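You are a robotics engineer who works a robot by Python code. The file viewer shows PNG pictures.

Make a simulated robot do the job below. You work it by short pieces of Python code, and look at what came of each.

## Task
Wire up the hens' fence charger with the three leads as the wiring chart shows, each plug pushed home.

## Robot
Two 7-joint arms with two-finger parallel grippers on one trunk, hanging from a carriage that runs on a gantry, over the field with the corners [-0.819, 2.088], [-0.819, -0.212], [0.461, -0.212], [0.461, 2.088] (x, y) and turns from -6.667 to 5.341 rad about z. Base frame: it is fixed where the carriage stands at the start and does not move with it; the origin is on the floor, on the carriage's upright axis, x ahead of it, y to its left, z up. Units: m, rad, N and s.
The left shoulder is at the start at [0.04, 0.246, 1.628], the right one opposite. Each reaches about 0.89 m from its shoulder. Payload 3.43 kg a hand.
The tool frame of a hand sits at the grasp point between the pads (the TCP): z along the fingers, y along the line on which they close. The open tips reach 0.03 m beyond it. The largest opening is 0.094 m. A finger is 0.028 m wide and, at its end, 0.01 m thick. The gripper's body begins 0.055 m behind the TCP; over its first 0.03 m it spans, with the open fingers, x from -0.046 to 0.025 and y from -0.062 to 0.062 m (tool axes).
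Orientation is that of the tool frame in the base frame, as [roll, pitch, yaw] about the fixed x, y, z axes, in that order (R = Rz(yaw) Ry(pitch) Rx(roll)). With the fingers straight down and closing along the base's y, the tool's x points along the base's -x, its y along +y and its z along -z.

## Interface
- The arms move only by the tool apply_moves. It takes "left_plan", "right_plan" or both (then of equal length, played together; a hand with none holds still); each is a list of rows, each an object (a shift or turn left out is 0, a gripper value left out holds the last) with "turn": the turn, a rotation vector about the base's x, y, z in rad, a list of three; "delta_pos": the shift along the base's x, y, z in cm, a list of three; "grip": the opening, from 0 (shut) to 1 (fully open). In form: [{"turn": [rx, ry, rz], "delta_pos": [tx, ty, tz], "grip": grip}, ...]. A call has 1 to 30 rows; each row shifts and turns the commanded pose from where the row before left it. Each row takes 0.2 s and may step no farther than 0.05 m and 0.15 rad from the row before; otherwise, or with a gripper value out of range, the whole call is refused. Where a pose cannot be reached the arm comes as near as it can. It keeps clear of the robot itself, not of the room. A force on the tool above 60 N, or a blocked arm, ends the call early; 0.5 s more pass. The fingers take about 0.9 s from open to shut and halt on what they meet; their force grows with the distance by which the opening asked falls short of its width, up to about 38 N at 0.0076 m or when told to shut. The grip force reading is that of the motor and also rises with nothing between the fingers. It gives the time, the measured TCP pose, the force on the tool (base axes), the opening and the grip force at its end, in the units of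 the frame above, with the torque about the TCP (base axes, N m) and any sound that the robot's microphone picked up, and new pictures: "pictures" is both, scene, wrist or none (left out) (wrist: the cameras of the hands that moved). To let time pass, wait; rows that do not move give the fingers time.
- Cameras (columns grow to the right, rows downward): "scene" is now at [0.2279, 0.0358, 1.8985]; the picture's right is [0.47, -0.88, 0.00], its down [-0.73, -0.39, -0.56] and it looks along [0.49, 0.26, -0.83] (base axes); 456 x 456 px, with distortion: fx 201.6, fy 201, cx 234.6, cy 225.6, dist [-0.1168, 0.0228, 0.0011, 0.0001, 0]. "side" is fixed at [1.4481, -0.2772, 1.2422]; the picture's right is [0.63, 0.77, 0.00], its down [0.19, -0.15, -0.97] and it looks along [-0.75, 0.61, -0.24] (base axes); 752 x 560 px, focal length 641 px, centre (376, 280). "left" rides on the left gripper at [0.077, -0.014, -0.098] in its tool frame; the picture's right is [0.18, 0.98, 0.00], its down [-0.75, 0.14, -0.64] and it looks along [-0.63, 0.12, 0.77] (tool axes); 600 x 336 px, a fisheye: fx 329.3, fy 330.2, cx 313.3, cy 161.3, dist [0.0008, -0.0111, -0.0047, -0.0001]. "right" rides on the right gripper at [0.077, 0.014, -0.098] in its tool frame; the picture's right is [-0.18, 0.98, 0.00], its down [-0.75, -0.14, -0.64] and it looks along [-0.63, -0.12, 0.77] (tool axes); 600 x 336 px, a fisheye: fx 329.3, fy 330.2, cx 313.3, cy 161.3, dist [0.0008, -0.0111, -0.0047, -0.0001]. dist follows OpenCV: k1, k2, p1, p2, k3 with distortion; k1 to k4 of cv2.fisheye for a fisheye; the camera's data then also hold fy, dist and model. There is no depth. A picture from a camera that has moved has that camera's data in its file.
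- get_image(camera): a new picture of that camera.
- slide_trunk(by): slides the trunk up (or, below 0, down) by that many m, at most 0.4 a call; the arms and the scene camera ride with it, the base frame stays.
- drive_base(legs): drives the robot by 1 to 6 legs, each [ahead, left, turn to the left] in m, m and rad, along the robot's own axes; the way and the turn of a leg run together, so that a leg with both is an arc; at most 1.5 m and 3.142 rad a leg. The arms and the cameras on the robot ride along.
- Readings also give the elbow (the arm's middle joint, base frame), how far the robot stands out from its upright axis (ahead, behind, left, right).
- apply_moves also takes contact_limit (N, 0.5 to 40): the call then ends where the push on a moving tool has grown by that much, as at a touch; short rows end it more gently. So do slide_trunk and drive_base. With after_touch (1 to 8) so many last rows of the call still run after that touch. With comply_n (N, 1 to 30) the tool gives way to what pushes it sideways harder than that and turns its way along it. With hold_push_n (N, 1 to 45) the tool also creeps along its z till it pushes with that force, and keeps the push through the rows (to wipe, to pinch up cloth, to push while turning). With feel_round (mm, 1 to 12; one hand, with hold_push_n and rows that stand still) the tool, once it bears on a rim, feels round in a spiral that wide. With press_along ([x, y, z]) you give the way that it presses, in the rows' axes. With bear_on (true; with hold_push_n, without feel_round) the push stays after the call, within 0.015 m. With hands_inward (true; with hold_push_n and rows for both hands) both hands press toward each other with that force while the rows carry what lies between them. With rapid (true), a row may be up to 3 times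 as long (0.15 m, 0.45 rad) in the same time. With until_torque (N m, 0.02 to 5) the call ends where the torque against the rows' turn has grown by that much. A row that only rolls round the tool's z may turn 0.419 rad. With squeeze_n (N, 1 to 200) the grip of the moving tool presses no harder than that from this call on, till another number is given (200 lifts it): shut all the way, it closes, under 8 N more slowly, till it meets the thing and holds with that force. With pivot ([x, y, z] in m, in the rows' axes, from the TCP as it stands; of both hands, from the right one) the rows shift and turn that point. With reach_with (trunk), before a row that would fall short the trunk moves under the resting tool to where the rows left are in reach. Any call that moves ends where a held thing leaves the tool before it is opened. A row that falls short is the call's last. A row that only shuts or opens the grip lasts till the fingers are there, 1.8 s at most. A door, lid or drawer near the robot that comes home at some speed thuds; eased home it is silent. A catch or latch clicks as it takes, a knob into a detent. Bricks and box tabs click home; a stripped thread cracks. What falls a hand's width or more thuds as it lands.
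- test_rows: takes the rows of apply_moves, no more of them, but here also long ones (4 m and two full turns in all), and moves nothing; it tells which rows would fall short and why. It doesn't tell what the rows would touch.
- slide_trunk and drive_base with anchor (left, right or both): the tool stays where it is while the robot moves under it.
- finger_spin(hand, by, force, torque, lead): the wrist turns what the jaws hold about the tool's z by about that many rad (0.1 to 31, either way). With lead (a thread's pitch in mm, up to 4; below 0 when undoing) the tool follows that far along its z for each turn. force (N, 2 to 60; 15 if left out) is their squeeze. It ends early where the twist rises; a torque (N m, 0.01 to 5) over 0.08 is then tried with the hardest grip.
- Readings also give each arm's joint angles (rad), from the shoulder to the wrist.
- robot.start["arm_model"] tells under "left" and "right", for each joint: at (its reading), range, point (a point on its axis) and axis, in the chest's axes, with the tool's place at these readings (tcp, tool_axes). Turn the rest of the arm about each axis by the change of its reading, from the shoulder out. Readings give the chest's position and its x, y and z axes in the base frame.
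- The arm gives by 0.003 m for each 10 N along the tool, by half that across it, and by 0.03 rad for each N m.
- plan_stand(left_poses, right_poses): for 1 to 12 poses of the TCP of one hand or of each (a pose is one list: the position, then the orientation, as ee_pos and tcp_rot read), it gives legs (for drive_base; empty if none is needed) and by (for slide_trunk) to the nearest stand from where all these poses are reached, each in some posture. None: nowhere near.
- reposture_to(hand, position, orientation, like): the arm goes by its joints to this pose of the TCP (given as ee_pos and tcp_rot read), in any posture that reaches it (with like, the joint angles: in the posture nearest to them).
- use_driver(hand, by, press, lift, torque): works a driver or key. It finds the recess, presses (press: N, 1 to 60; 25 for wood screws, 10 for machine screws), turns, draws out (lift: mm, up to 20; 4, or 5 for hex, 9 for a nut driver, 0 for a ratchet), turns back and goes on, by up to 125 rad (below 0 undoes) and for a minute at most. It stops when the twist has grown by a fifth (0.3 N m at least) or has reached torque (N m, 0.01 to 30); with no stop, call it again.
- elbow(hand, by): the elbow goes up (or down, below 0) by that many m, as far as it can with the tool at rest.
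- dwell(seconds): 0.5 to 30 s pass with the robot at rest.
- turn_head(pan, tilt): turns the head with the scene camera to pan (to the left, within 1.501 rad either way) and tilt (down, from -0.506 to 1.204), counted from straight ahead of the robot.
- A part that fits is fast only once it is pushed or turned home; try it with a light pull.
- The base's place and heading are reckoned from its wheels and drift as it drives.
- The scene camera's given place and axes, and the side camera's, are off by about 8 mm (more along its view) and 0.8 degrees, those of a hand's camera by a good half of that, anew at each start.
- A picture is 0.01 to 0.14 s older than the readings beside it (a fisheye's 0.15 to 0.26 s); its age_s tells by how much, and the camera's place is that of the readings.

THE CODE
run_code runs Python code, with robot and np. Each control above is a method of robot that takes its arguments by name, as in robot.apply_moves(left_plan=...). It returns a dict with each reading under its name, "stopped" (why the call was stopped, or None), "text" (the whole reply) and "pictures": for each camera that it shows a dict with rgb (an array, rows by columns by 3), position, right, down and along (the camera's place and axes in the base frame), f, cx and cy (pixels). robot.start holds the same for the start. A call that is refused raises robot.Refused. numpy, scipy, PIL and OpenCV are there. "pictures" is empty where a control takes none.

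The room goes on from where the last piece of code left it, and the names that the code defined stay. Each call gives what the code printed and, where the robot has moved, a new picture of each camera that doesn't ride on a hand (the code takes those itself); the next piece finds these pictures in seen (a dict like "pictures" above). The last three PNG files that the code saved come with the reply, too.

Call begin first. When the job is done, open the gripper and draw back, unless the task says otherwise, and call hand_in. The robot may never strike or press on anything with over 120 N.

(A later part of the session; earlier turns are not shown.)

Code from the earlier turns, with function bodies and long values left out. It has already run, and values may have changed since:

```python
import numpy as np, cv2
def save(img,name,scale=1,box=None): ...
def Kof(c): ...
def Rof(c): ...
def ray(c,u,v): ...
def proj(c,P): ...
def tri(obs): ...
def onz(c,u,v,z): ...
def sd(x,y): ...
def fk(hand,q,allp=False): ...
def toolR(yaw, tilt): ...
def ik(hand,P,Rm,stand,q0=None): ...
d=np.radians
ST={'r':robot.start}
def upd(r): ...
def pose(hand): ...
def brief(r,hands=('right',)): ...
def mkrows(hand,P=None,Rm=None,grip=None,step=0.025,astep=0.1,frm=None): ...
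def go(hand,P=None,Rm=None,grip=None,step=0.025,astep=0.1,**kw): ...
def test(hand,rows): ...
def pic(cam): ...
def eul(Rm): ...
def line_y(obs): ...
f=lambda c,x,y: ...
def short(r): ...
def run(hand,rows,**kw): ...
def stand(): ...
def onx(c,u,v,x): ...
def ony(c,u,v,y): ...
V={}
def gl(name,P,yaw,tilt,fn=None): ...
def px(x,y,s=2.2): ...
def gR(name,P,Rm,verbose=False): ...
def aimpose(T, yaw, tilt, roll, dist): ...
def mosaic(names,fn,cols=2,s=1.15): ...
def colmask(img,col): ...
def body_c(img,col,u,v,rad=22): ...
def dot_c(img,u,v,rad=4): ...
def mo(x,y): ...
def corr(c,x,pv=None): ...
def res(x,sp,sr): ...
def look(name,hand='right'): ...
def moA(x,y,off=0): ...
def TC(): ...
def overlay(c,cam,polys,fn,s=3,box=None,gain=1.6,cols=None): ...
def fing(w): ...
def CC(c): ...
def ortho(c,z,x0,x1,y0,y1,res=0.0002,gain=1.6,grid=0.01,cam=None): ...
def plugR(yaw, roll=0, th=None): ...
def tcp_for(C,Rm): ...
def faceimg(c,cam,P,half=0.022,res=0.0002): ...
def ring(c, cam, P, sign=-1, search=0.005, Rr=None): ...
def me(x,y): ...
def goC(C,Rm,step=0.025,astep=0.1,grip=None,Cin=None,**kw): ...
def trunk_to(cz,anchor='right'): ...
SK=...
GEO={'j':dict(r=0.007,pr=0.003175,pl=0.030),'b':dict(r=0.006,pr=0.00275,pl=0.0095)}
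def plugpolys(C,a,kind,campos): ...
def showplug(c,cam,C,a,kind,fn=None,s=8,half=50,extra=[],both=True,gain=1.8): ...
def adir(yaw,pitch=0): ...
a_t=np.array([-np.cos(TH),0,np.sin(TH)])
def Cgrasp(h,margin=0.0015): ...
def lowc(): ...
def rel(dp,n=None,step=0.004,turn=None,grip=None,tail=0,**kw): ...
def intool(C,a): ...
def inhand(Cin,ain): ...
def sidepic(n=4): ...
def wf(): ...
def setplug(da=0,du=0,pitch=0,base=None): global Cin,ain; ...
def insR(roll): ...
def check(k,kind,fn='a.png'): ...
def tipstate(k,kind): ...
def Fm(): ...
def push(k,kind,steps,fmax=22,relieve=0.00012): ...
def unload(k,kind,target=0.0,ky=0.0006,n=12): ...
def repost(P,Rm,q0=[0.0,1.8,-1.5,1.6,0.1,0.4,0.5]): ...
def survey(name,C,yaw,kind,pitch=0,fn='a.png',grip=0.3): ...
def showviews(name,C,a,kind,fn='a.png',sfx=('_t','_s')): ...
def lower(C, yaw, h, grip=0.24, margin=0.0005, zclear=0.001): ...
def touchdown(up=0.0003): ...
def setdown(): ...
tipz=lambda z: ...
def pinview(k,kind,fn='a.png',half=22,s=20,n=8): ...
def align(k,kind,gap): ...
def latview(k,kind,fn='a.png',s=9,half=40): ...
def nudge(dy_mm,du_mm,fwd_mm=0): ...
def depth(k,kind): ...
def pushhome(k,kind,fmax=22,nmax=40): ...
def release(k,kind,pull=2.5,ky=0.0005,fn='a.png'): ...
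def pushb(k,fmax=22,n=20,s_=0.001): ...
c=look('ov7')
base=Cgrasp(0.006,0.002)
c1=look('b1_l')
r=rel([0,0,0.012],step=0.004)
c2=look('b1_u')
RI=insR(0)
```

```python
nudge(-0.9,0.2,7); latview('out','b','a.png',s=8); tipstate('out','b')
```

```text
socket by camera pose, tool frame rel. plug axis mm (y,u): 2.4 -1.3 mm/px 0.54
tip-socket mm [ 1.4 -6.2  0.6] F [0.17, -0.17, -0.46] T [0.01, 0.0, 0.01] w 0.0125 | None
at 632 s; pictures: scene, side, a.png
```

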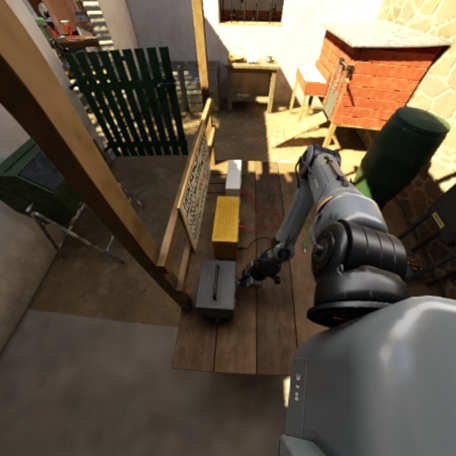

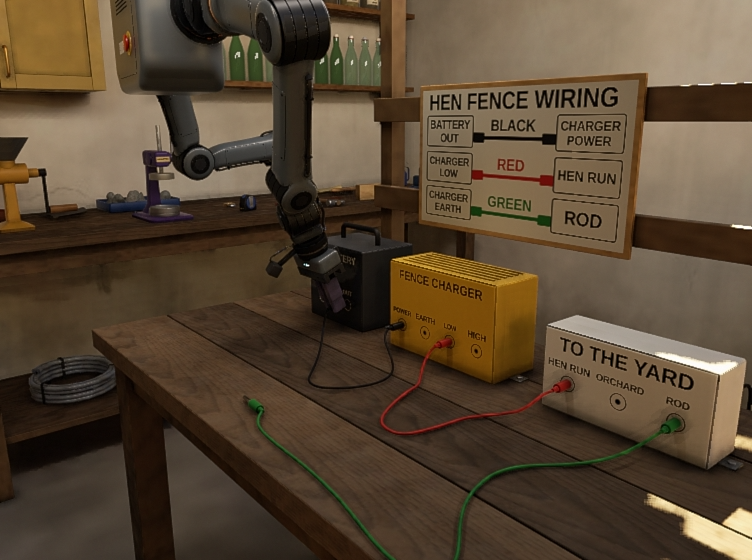

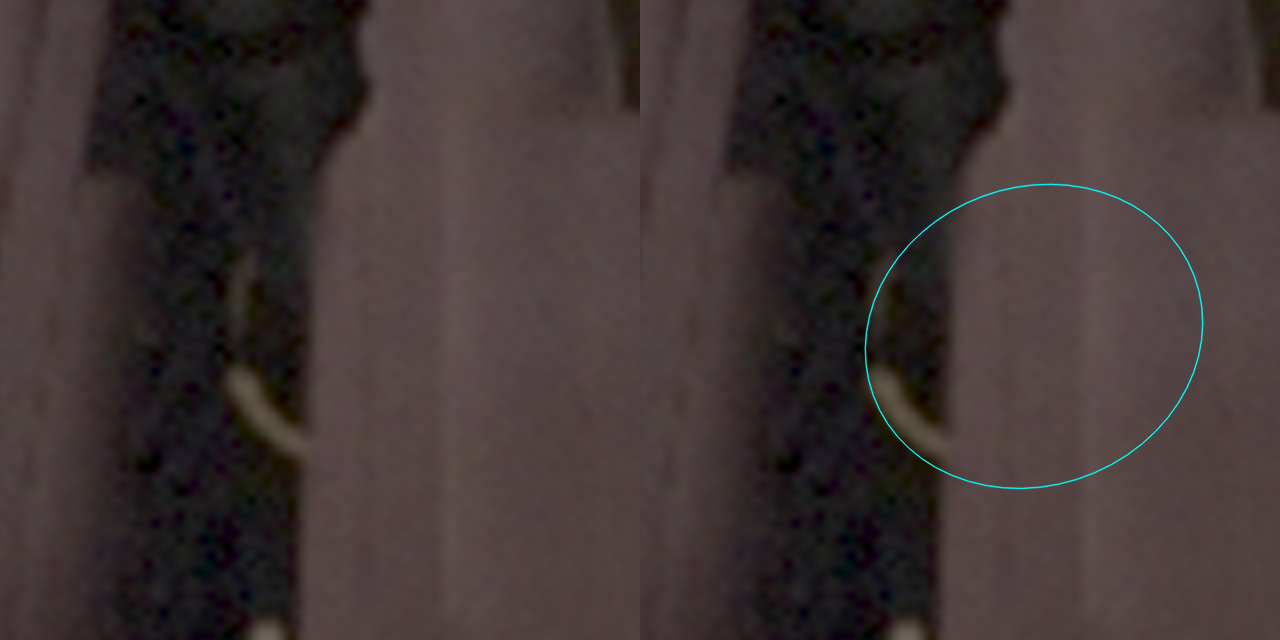

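```python
nudge(0.2,-1.0,2); latview('out','b','a.png',s=8); tipstate('out','b')
```

```text
socket by camera pose, tool frame rel. plug axis mm (y,u): 1.1 1.4 mm/px 0.53
tip-socket mm [ 0.3 -4.2 -0.1] F [-0.05, -0.18, 0.01] T [-0.03, -0.02, 0.01] w 0.0125 | None
at 634 s; pictures: scene, side, a.png
```

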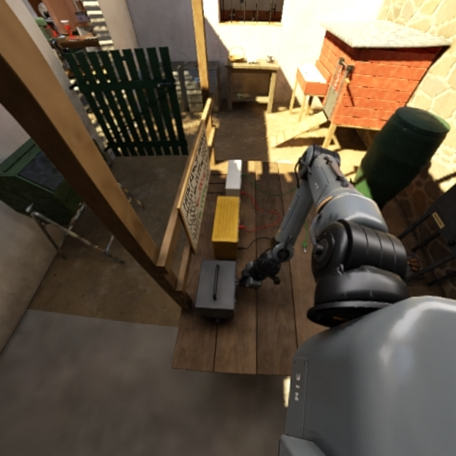

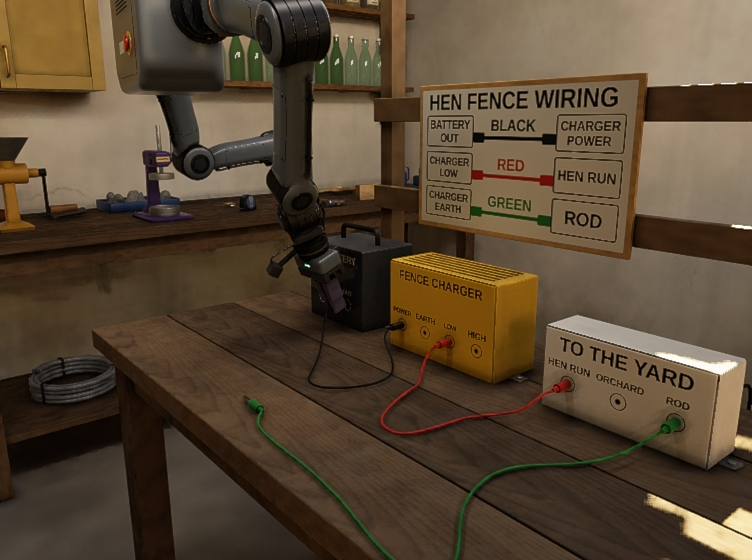

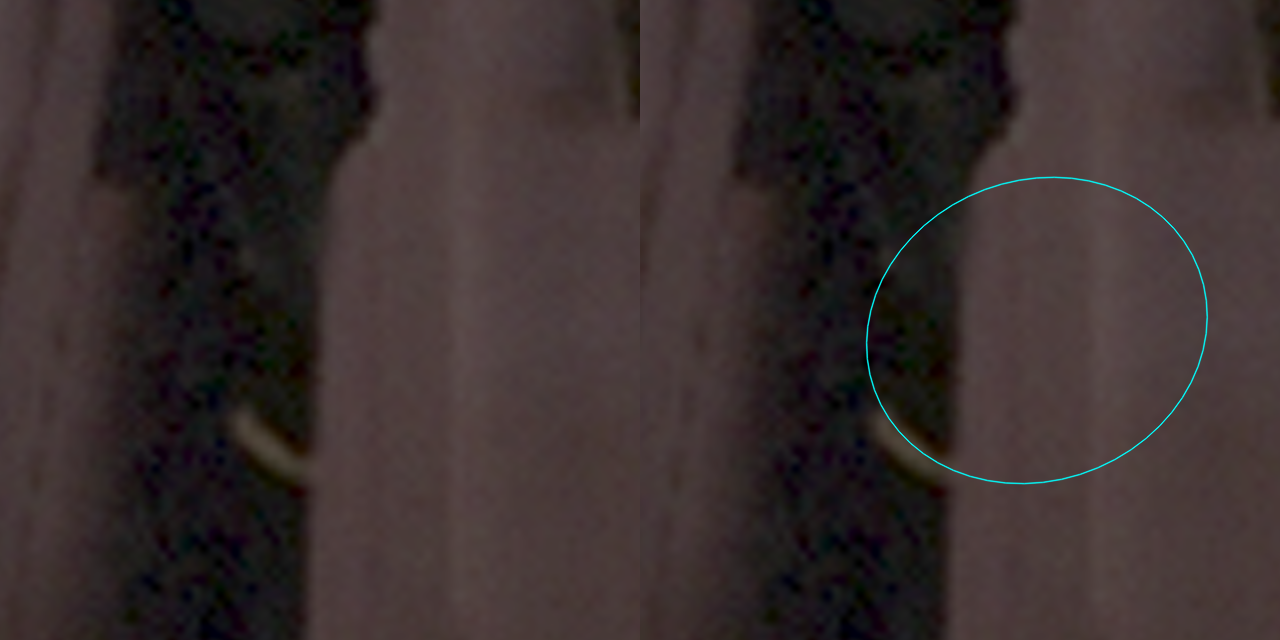

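```python
nudge(-0.35,0.4)
r=rel([0,0.008,0],step=0.0007,tail=3,contact_limit=4.0); tipstate('out','b')
sn=pushb('out',fmax=13,n=14); print(sn)
latview('out','b','a.png',s=8)
```

```text
tip-socket mm [ 1.4  1.3 -0.5] F [0.0, -3.1, -0.2] T [-0.06, 0.01, 0.0] w 0.0125 | stopped in row 13 (right hand): the force on the tool changed by as much as was asked; the commanded pose now lies on the row's line, as far along as the tool got
tip-socket mm [ 1.3  1.3 -0.5] F [0.12, -2.21, 0.0] T [-0.06, -0.03, 0.02] w 0.0125 | None
tip-socket mm [ 1.4  1.4 -0.5] F [0.2, -3.72, 0.27] T [-0.06, 0.02, 0.05] w 0.0125 | None
tip-socket mm [ 1.2  1.6 -0.6] F [-0.06, -4.5, 0.85] T [-0.09, -0.02, 0.0] w 0.0125 | None
tip-socket mm [ 2.4  2.4 -0.2] F [0.01, -5.01, 0.83] T [-0.11, -0.06, 0.01] w 0.0125 | None
tip-socket mm [ 2.4  2.6 -0.1] F [0.48, -5.87, 1.07] T [-0.08, 0.02, 0.0] w 0.0125 | None
tip-socket mm [0.8 3.6 0.6] F [0.14, -7.18, 1.25] T [-0.14, 0.01, -0.02] w 0.0125 | None
tip-socket mm [0.6 4.  0.7] F [0.41, -8.21, 1.89] T [-0.16, 0.0, 0.01] w 0.0125 | None
tip-socket mm [2.3 2.9 0.6] F [-0.67, -9.08, 2.32] T [-0.17, 0.04, 0.04] w 0.0125 | None
tip-socket mm [2.3 3.2 0.5] F [-0.87, -9.91, 2.44] T [-0.18, 0.01, 0.0] w 0.0125 | None
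tip-socket mm [0.2 5.2 0.1] F [-0.49, -9.97, 0.15] T [-0.25, 0.04, 0.02] w 0.0125 | None
tip-socket mm [0.2 5.3 0.1] F [-0.62, -10.41, 0.25] T [-0.25, -0.01, 0.02] w 0.0125 | None
tip-socket mm [ 0.3  5.9 -0.4] F [-0.21, -11.77, 3.41] T [-0.22, -0.01, 0.03] w 0.0125 | None
tip-socket mm [1.3 8.8 0.6] F [-0.19, -8.96, -0.37] T [-0.23, 0.01, 0.0] w 0.0125 | None
  >> heard: snap
tip-socket mm [0.7 9.3 0.6] F [1.03, -9.78, -0.29] T [-0.25, -0.03, -0.02] w 0.0125 | None
True
socket by camera pose, tool frame rel. plug axis mm (y,u): 1.1 -0.1 mm/px 0.5
at 653 s; pictures: scene, side, a.png
```

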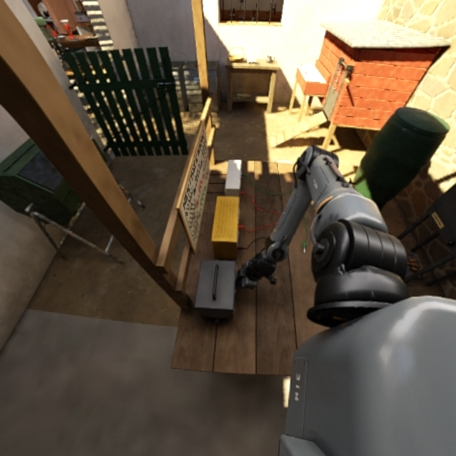

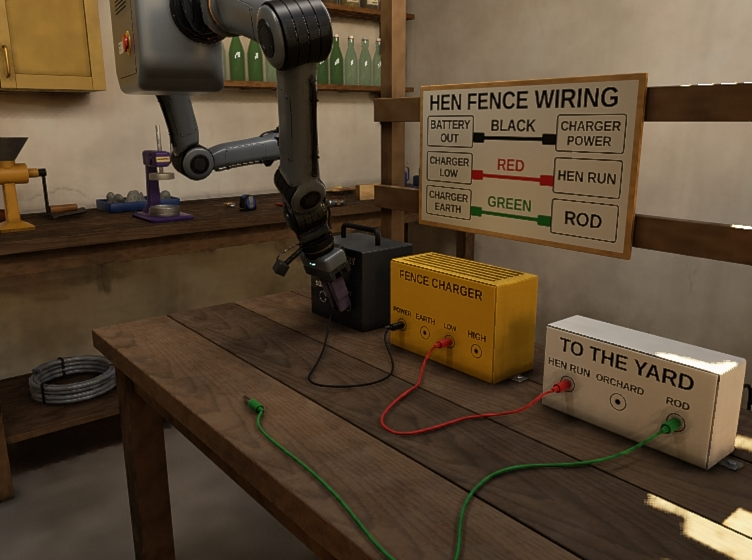

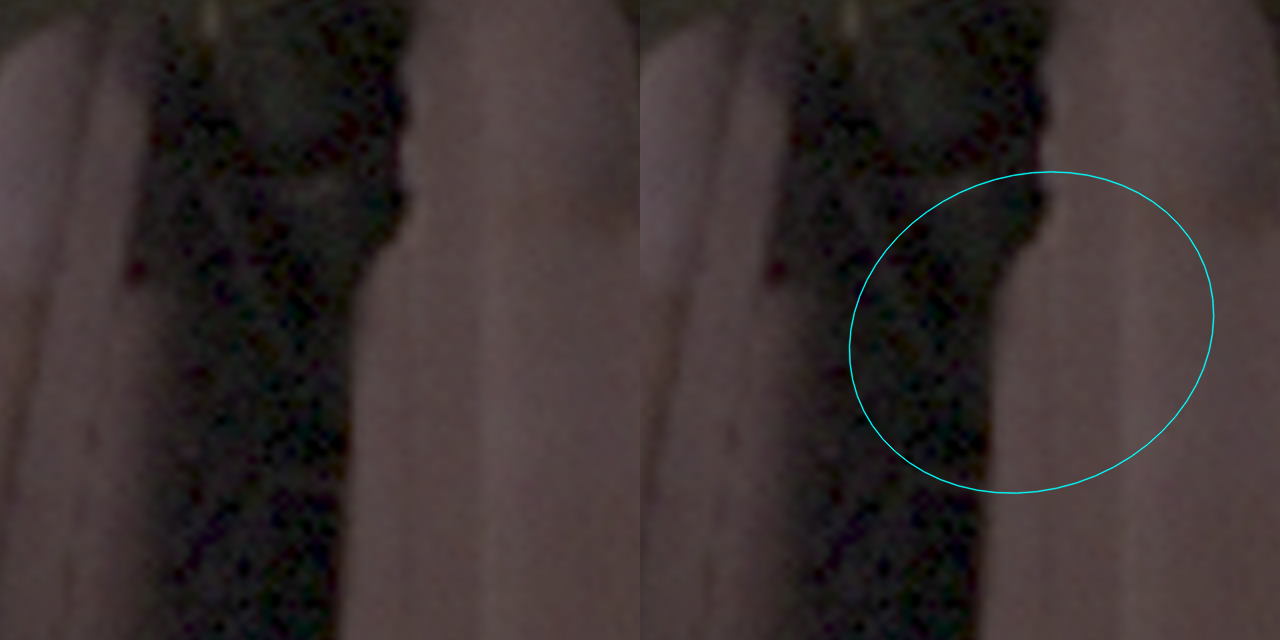

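```python
pushb('out',fmax=16.5,n=8)
release('out','b',pull=2.0,ky=0.0004)
```

```text
tip-socket mm [0.7 9.3 0.6] F [-0.29, -11.17, 1.1] T [-0.21, -0.03, 0.0] w 0.0125 | None
tip-socket mm [0.9 9.4 0.7] F [0.93, -13.2, 0.95] T [-0.25, -0.01, -0.02] w 0.0125 | None
tip-socket mm [0.8 9.3 0.6] F [-0.39, -13.96, 2.13] T [-0.25, 0.03, -0.06] w 0.0125 | None
tip-socket mm [0.7 9.3 0.4] F [0.37, -15.3, 2.43] T [-0.23, 0.0, -0.06] w 0.0125 | None
tip-socket mm [0.7 9.3 0.5] F [0.26, -16.39, 2.87] T [-0.27, -0.02, -0.02] w 0.0125 | None
tip-socket mm [0.6 9.3 0.5] F [0.18, -18.01, 2.85] T [-0.28, -0.03, 0.01] w 0.0125 | None
tip-socket mm [0.6 9.4 0.6] F [0.96, -8.4, -3.78] T [-0.3, -0.03, -0.01] w 0.0125 | None
tip-socket mm [0.7 9.3 0.6] F [0.25, -5.68, -1.64] T [-0.18, -0.02, -0.02] w 0.0125 | None
tip-socket mm [0.7 9.3 0.6] F [0.18, -3.11, -2.6] T [-0.17, -0.02, -0.01] w 0.0125 | None
tip-socket mm [0.8 9.4 0.7] F [0.0, -1.75, -3.28] T [-0.17, 0.02, 0.01] w 0.0125 | None
tip-socket mm [0.8 9.3 0.6] F [0.63, -0.33, -3.75] T [-0.11, -0.02, -0.02] w 0.0125 | None
tip-socket mm [0.8 9.3 0.6] F [0.44, 0.07, -3.41] T [-0.09, -0.01, -0.01] w 0.0125 | None
tip-socket mm [0.5 9.3 0.7] F [0.57, -0.12, -0.13] T [-0.02, 0.0, 0.01] w 0.0125 | None
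pull
tip-socket mm [0.6 9.4 0.7] F [0.05, 1.7, -0.14] T [0.01, -0.01, 0.02] w 0.0125 | None
rest
tip-socket mm [0.6 9.4 0.7] F [0.23, 0.64, 0.38] T [0.02, 0.0, 0.0] w 0.0125 | None
tip-socket mm [2.9 8.2 0.5] F [-0.01, 0.14, -0.02] T [0.02, -0.01, 0.01] w 0.0285 | None
tip-socket mm [ 2.2 -5.8 27.1] F [0.0, -0.2, -0.6] T [-0.02, 0.02, -0.01] w 0.0285 | None
at 673 s; pictures: scene, side, a.png
```

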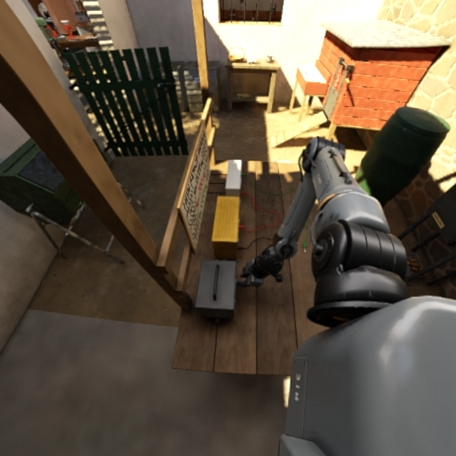

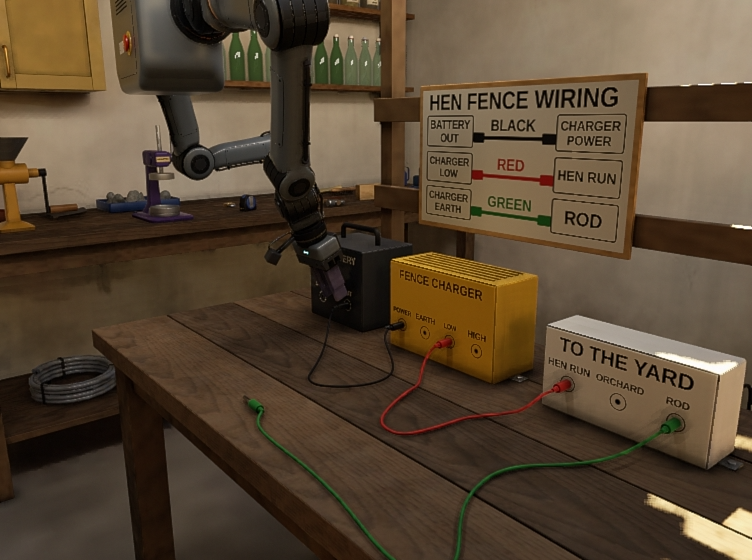

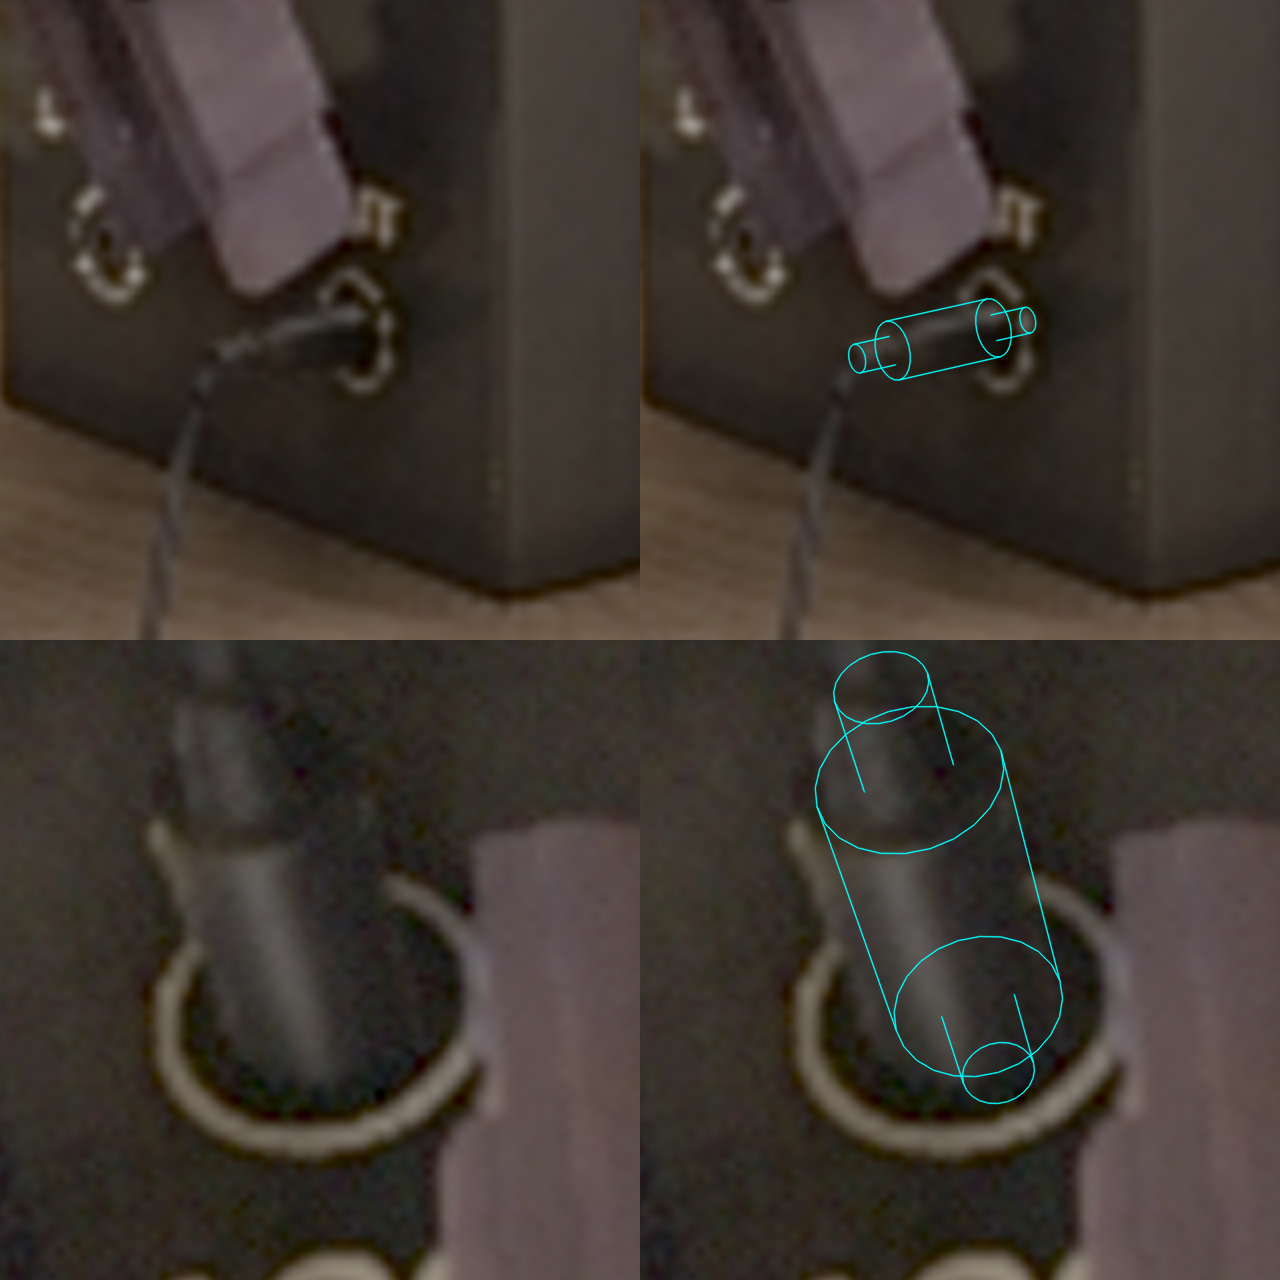

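```python
goC([0.47,0.35,0.96],plugR(100)); goC([0.56,0.24,0.96],plugR(140)); trunk_to(1.37)
GEO['j']['r']=0.0068
survey('g1',[0.6455,0.139,0.827],177,'j'); brief(ST['r'])
```

```text
right pos [0.671, 0.1365, 0.885] rot [-3.14, 0.401, -0.05] F [-0.7, -0.2, -0.5] T [0.04, 0.02, 0.02] w 0.0285 gf 0.1 q [-0.237, 1.637, -1.698, 1.223, 0.414, 0.789, 0.044] elb [0.5904, 0.2439, 1.3651]
stopped: None clock 684.1
  >> stops so far: 4
at 684 s; pictures: scene, side, a.png
```

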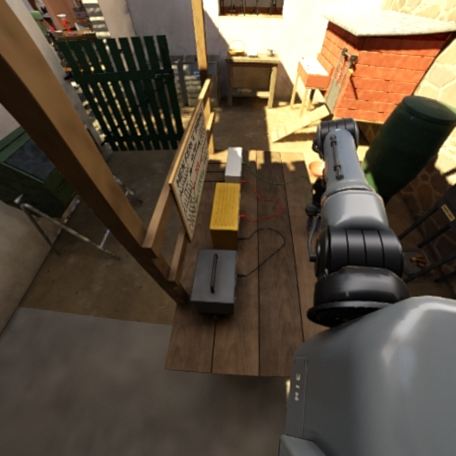

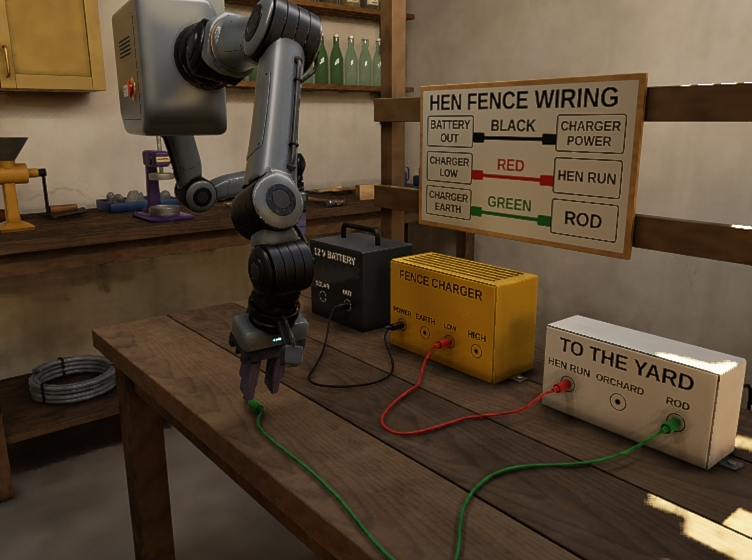

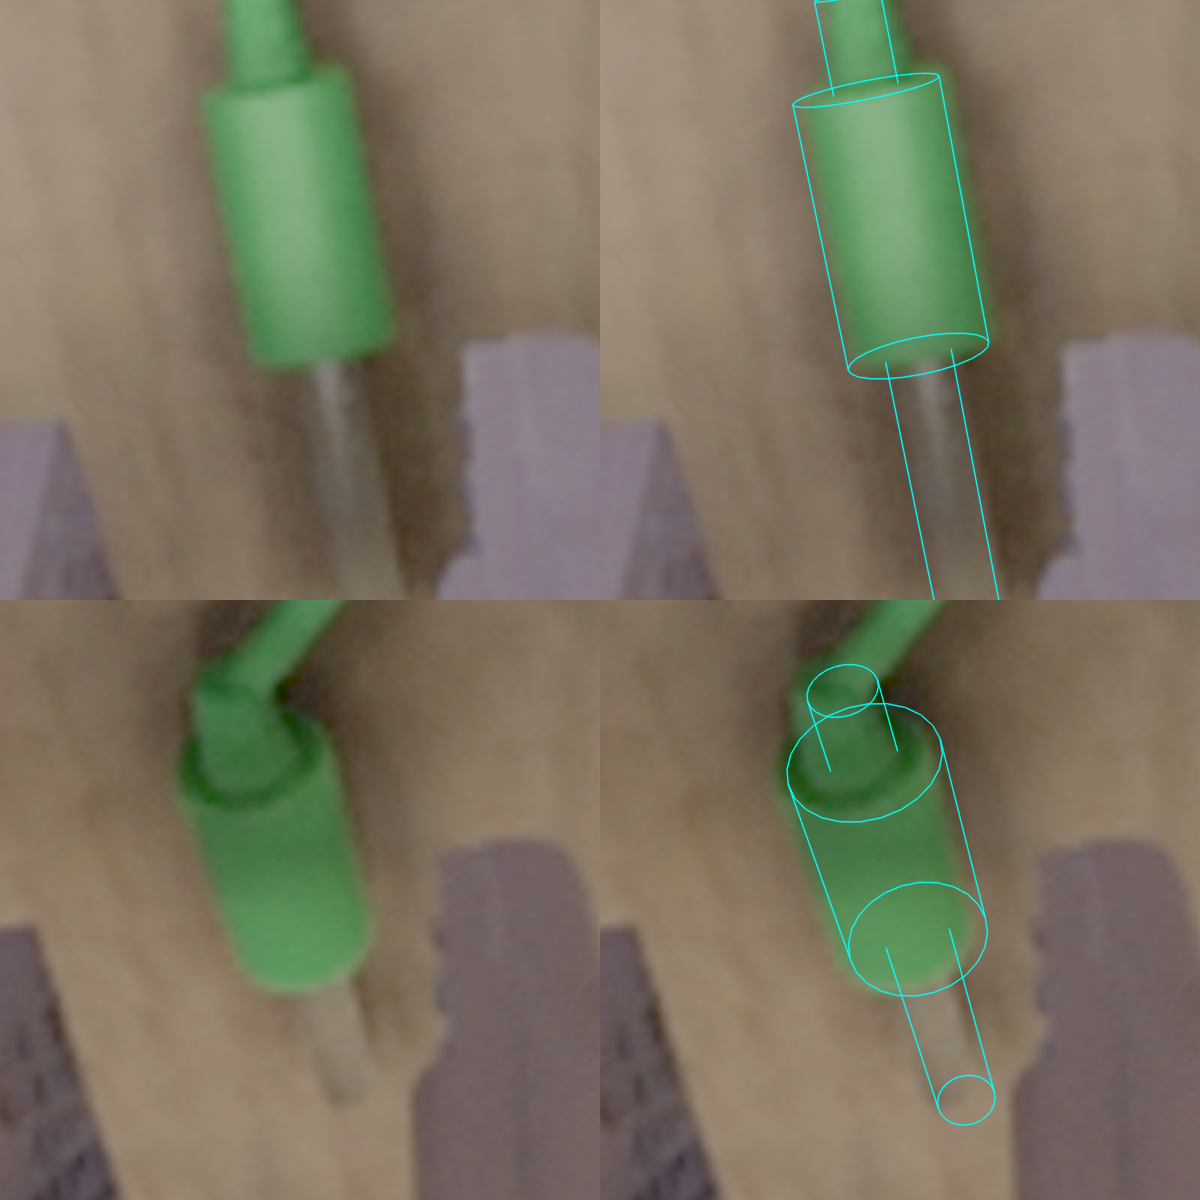

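```python
GEO['j']['r']=0.007
base=lower([0.6463,0.1392],176,0.007,margin=0.0015,zclear=0.001); base=Cgrasp(0.0065); touchdown()
c1=look('g1_l'); showplug(c1,TC(),base,a_t,'j','a.png',s=6,half=50,gain=2.2); print(lowc(),Fm())
```

```text
low corner [0.6596 0.1374 0.821 ] [0.3, -0.5, -0.5] None
touch [0.6594 0.1367 0.8197] [0.7, 0.3, -0.3] True
[0.6595 0.1367 0.8197] [-0.19  0.05  0.52]
[0.6596 0.1367 0.8197] [0.24 0.03 0.08]
at 690 s; pictures: scene, side, a.png
```

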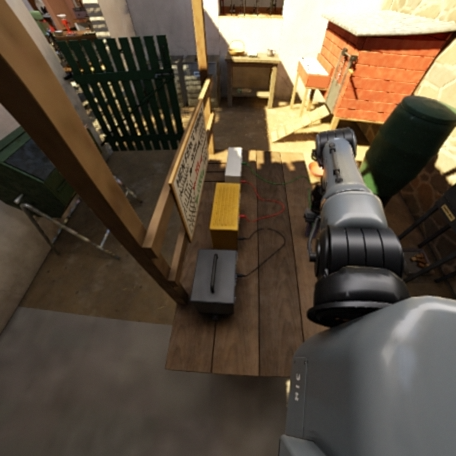

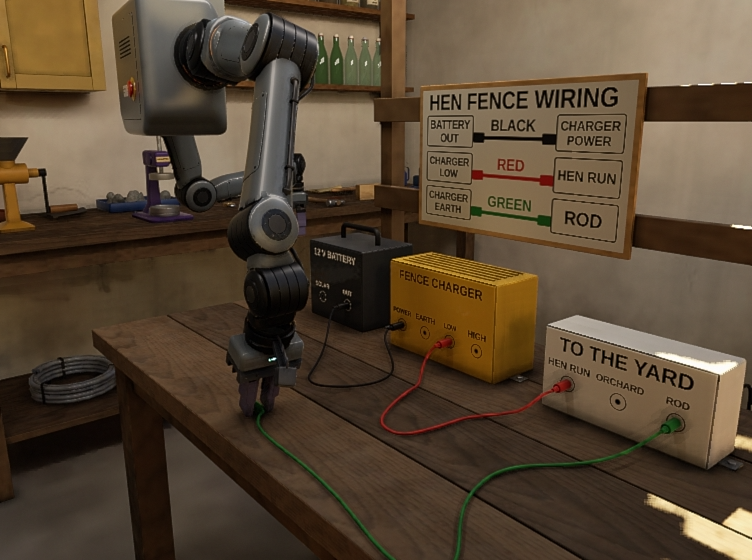

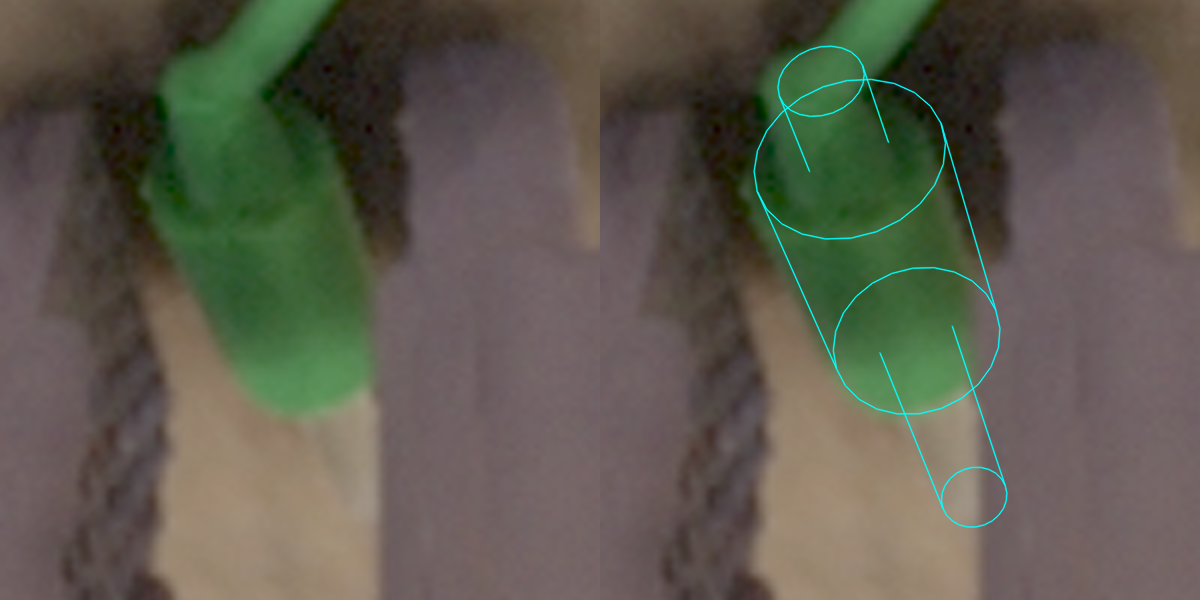

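```python
r=run('right',[{'grip':0.0}]); print(r['right_gripper_width'])
r=rel([0,0,0.03],step=0.005); c2=look('g1_u')
showplug(c2,TC(),base,a_t,'j','c.png',s=5,half=50,gain=2.2)
assert 0.011<ST['r']['right_gripper_width']<0.015
setplug(0.001,0.0,-1.2,base)
goC([0.65,0.20,0.94],plugR(160),Cin=Cin,step=0.015,astep=0.06)
goC([0.65,0.33,0.96],plugR(110),Cin=Cin,step=0.015,astep=0.06)
RI=insR(-5)
goC([0.65,0.41,0.91],RI,Cin=Cin,step=0.012,astep=0.06)
SK['earth']=np.array([0.650,0.484,0.8688])
brief(goC(SK['earth']-[0,0.043+0.016,0],RI,Cin=Cin,step=0.008)); upd(robot.dwell(seconds=0.6))
align('earth','j',0.007)
latview('earth','j','a.png',s=6); pinview('earth','j','b.png')
```

```text
0.0121
right pos [0.648, 0.4112, 0.8952] rot [-3.046, 0.415, -1.53] F [0.0, -0.7, 0.6] T [0.01, 0.01, 0.0] w 0.0121 gf 38.2 q [0.216, 1.798, -1.546, 1.799, 0.185, -0.016, 1.388] elb [0.5872, 0.2403, 1.414]
stopped: None clock 701.8
  >> right joints allow a turn about the tool's z of: [1.571, -4.538]
  >> stops so far: 4
tip-socket mm [-0.3 -7.4 -0.9] F [0.02, 0.19, -0.47] T [-0.01, -0.01, -0.01] w 0.0121 | None
socket by camera pose, tool frame rel. plug axis mm (y,u): -0.6 1.2 mm/px 0.6
normal [-0.4267  0.      0.9044]
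at 705 s; pictures: scene, side, c.png, a.png, b.png
```

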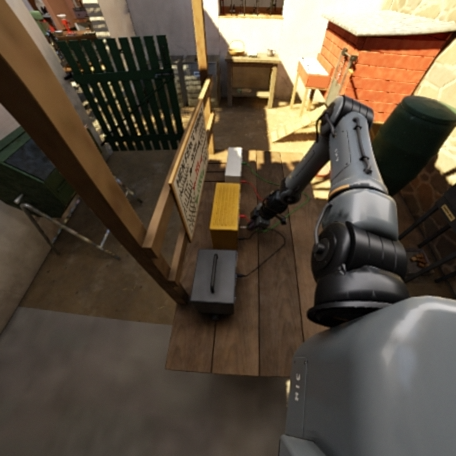

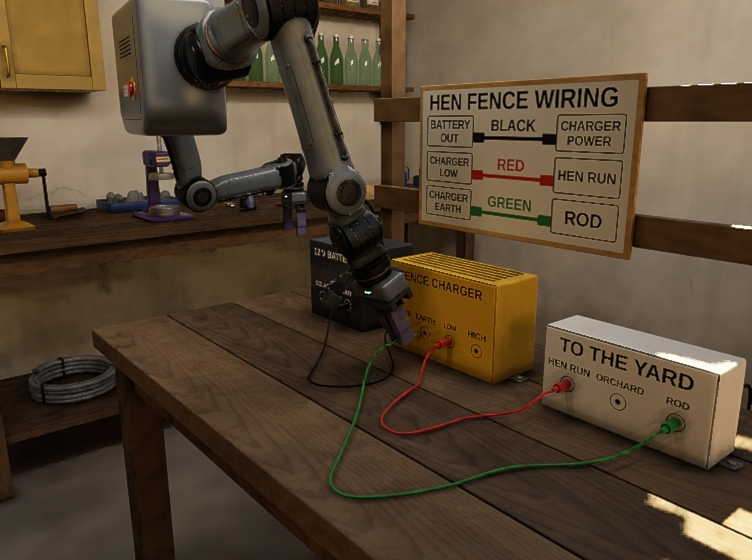

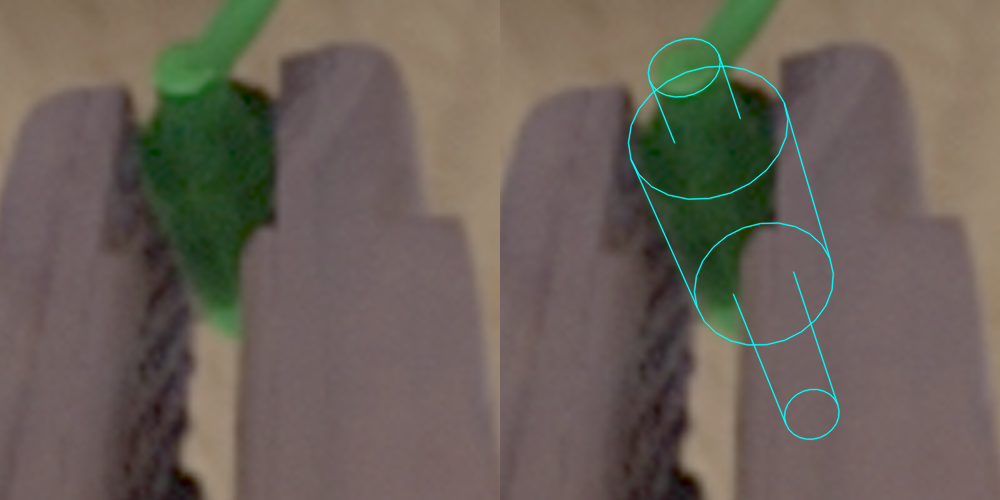

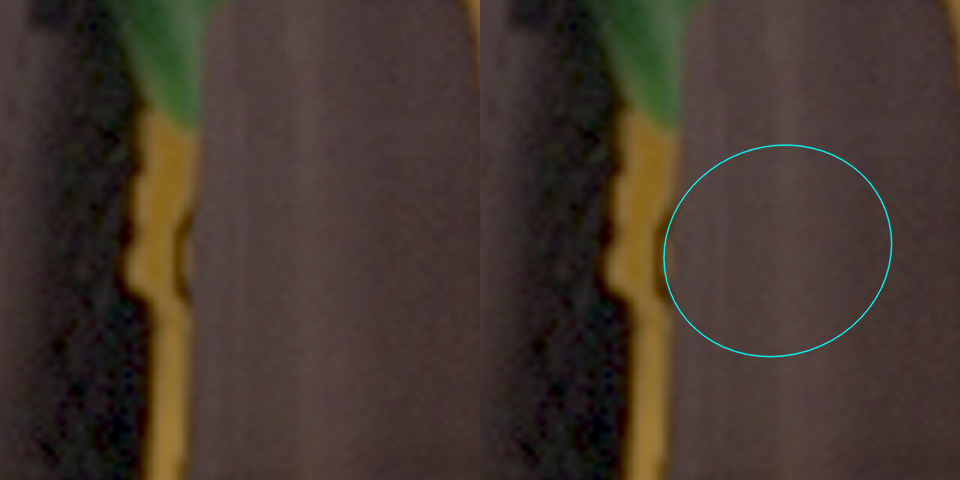

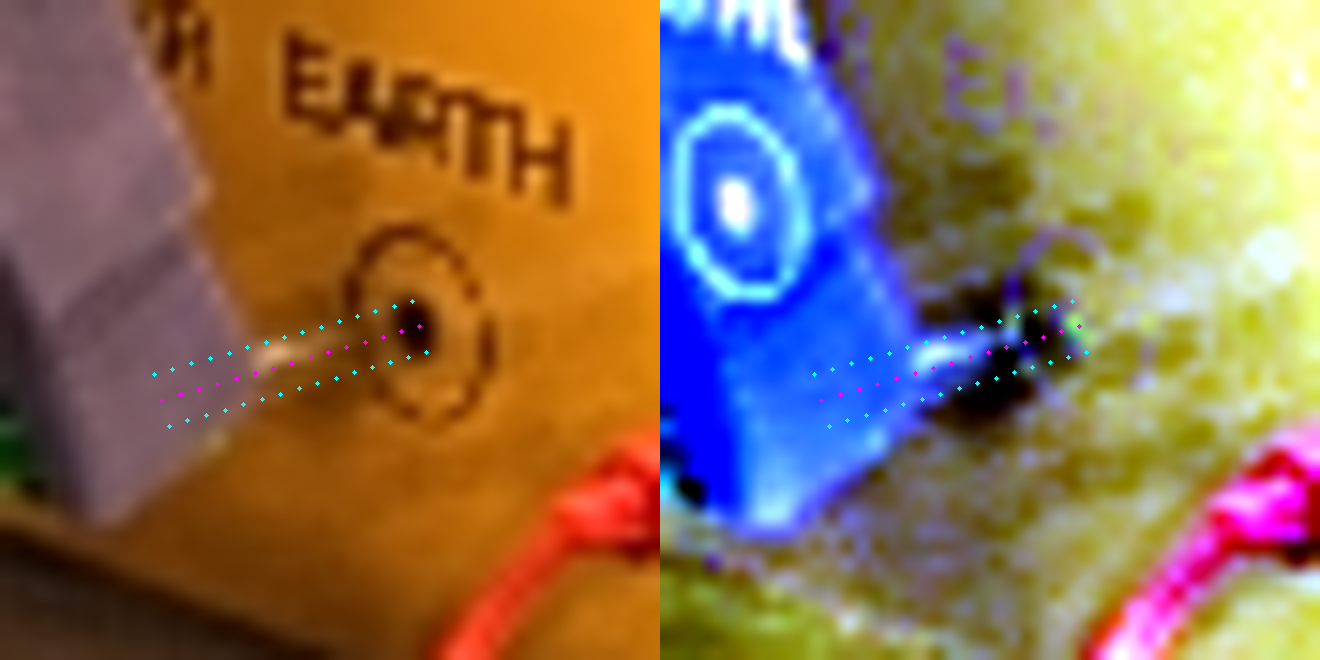

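```python
nudge(-0.4,0.6)
r=rel([0,0.016,0],step=0.001,tail=3,contact_limit=4.5); tipstate('earth','j')
if depth('earth','j')>0.004:
    sn=pushhome('earth','j'); print(sn)
    if sn: release('earth','j',ky=0.0004)
else: check('earth','j')
```

```text
tip-socket mm [ 0.2  8.4 -0.1] F [0.56, -0.61, -1.02] T [-0.07, -0.01, -0.06] w 0.0121 | None
tip-socket mm [ 0.9 11.2  1.1] F [1.78, -2.16, -1.96] T [-0.13, -0.05, -0.11] w 0.0121 | None
tip-socket mm [ 1.5 13.6 -0.2] F [0.7, -2.81, -0.2] T [-0.08, -0.03, 0.01] w 0.0121 | None
tip-socket mm [ 1.5 15.6  0.3] F [0.21, -3.13, 0.39] T [-0.11, -0.01, -0.03] w 0.0121 | None
tip-socket mm [-0.5 17.3  1.4] F [0.4, -5.2, 1.16] T [-0.09, -0.02, -0.03] w 0.0121 | None
tip-socket mm [ 0.2 17.5 -0.7] F [-0.35, -8.21, 2.03] T [-0.11, 0.02, -0.01] w 0.0121 | None
tip-socket mm [ 1.3 18.3 -0.2] F [-0.28, -11.22, 2.43] T [-0.18, -0.03, -0.01] w 0.0121 | None
tip-socket mm [ 0.3 24.5 -0.2] F [-0.58, -9.35, -0.32] T [-0.24, 0.05, 0.01] w 0.0121 | None
tip-socket mm [-0.2 24.6 -0.5] F [-1.21, -9.02, 0.15] T [-0.2, 0.0, -0.03] w 0.0121 | None
tip-socket mm [ 2.3 25.9 -1. ] F [0.4, -9.19, -0.4] T [-0.26, -0.02, -0.04] w 0.0121 | None
tip-socket mm [ 1.  28.4  0.3] F [-0.63, -9.0, 0.29] T [-0.27, 0.02, 0.04] w 0.0121 | None
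  >> heard: snap
tip-socket mm [ 1.7 29.4 -1.1] F [-1.47, -9.85, 2.5] T [-0.19, 0.04, 0.02] w 0.0121 | None
tip-socket mm [ 0.8 29.4  1.2] F [0.29, -10.47, 0.19] T [-0.27, -0.01, -0.06] w 0.0121 | None
tip-socket mm [ 0.9 29.4  1.1] F [-0.9, -12.75, 1.18] T [-0.28, 0.04, 0.03] w 0.0121 | None
tip-socket mm [ 0.8 29.4  0.9] F [-1.31, -15.06, 2.57] T [-0.39, 0.02, -0.01] w 0.0121 | None
tip-socket mm [ 0.8 29.4  0.9] F [-1.65, -16.35, 2.76] T [-0.38, 0.03, 0.02] w 0.0121 | None
tip-socket mm [ 0.8 29.5  0.9] F [-1.17, -18.06, 2.72] T [-0.39, 0.0, 0.01] w 0.0121 | None
True
tip-socket mm [ 0.7 29.5  1.2] F [1.64, -10.08, -2.97] T [-0.38, 0.0, -0.03] w 0.0121 | None
tip-socket mm [ 0.8 29.5  1.5] F [0.9, -7.63, -1.43] T [-0.28, 0.02, -0.07] w 0.0121 | None
tip-socket mm [ 0.6 29.5  1.8] F [1.12, -3.07, -2.73] T [-0.18, -0.01, -0.05] w 0.0121 | None
tip-socket mm [ 0.7 29.5  1.9] F [0.09, -2.0, -0.23] T [-0.16, 0.0, -0.01] w 0.0121 | None
tip-socket mm [ 0.7 29.4  2. ] F [0.48, -2.16, -0.32] T [-0.1, -0.01, -0.03] w 0.0121 | None
tip-socket mm [ 0.5 29.5  2.1] F [0.89, 1.18, -3.06] T [-0.1, -0.07, 0.04] w 0.0121 | None
tip-socket mm [ 0.5 29.5  2.1] F [0.17, 0.56, -0.29] T [-0.06, 0.02, 0.04] w 0.0121 | None
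pull
tip-socket mm [ 0.6 29.5  2.3] F [0.63, 1.3, -2.27] T [-0.05, -0.02, 0.0] w 0.0122 | None
tip-socket mm [ 0.3 29.4  2.1] F [0.29, 1.94, 0.02] T [0.01, 0.02, 0.06] w 0.0122 | None
rest
tip-socket mm [ 0.3 29.4  2.1] F [-0.36, 2.55, 0.0] T [0.04, -0.01, -0.01] w 0.0122 | None
tip-socket mm [ 0.4 29.4  2.1] F [-0.35, -0.79, 0.84] T [0.03, 0.03, 0.05] w 0.0122 | None
tip-socket mm [-0.  32.1  1.7] F [-0.29, -0.84, 0.26] T [-0.02, -0.03, -0.02] w 0.0281 | None
tip-socket mm [-2.1 13.5 28.6] F [0.0, -0.8, -0.1] T [-0.03, 0.03, -0.01] w 0.0281 | None
at 746 s; pictures: scene, side, a.png
```

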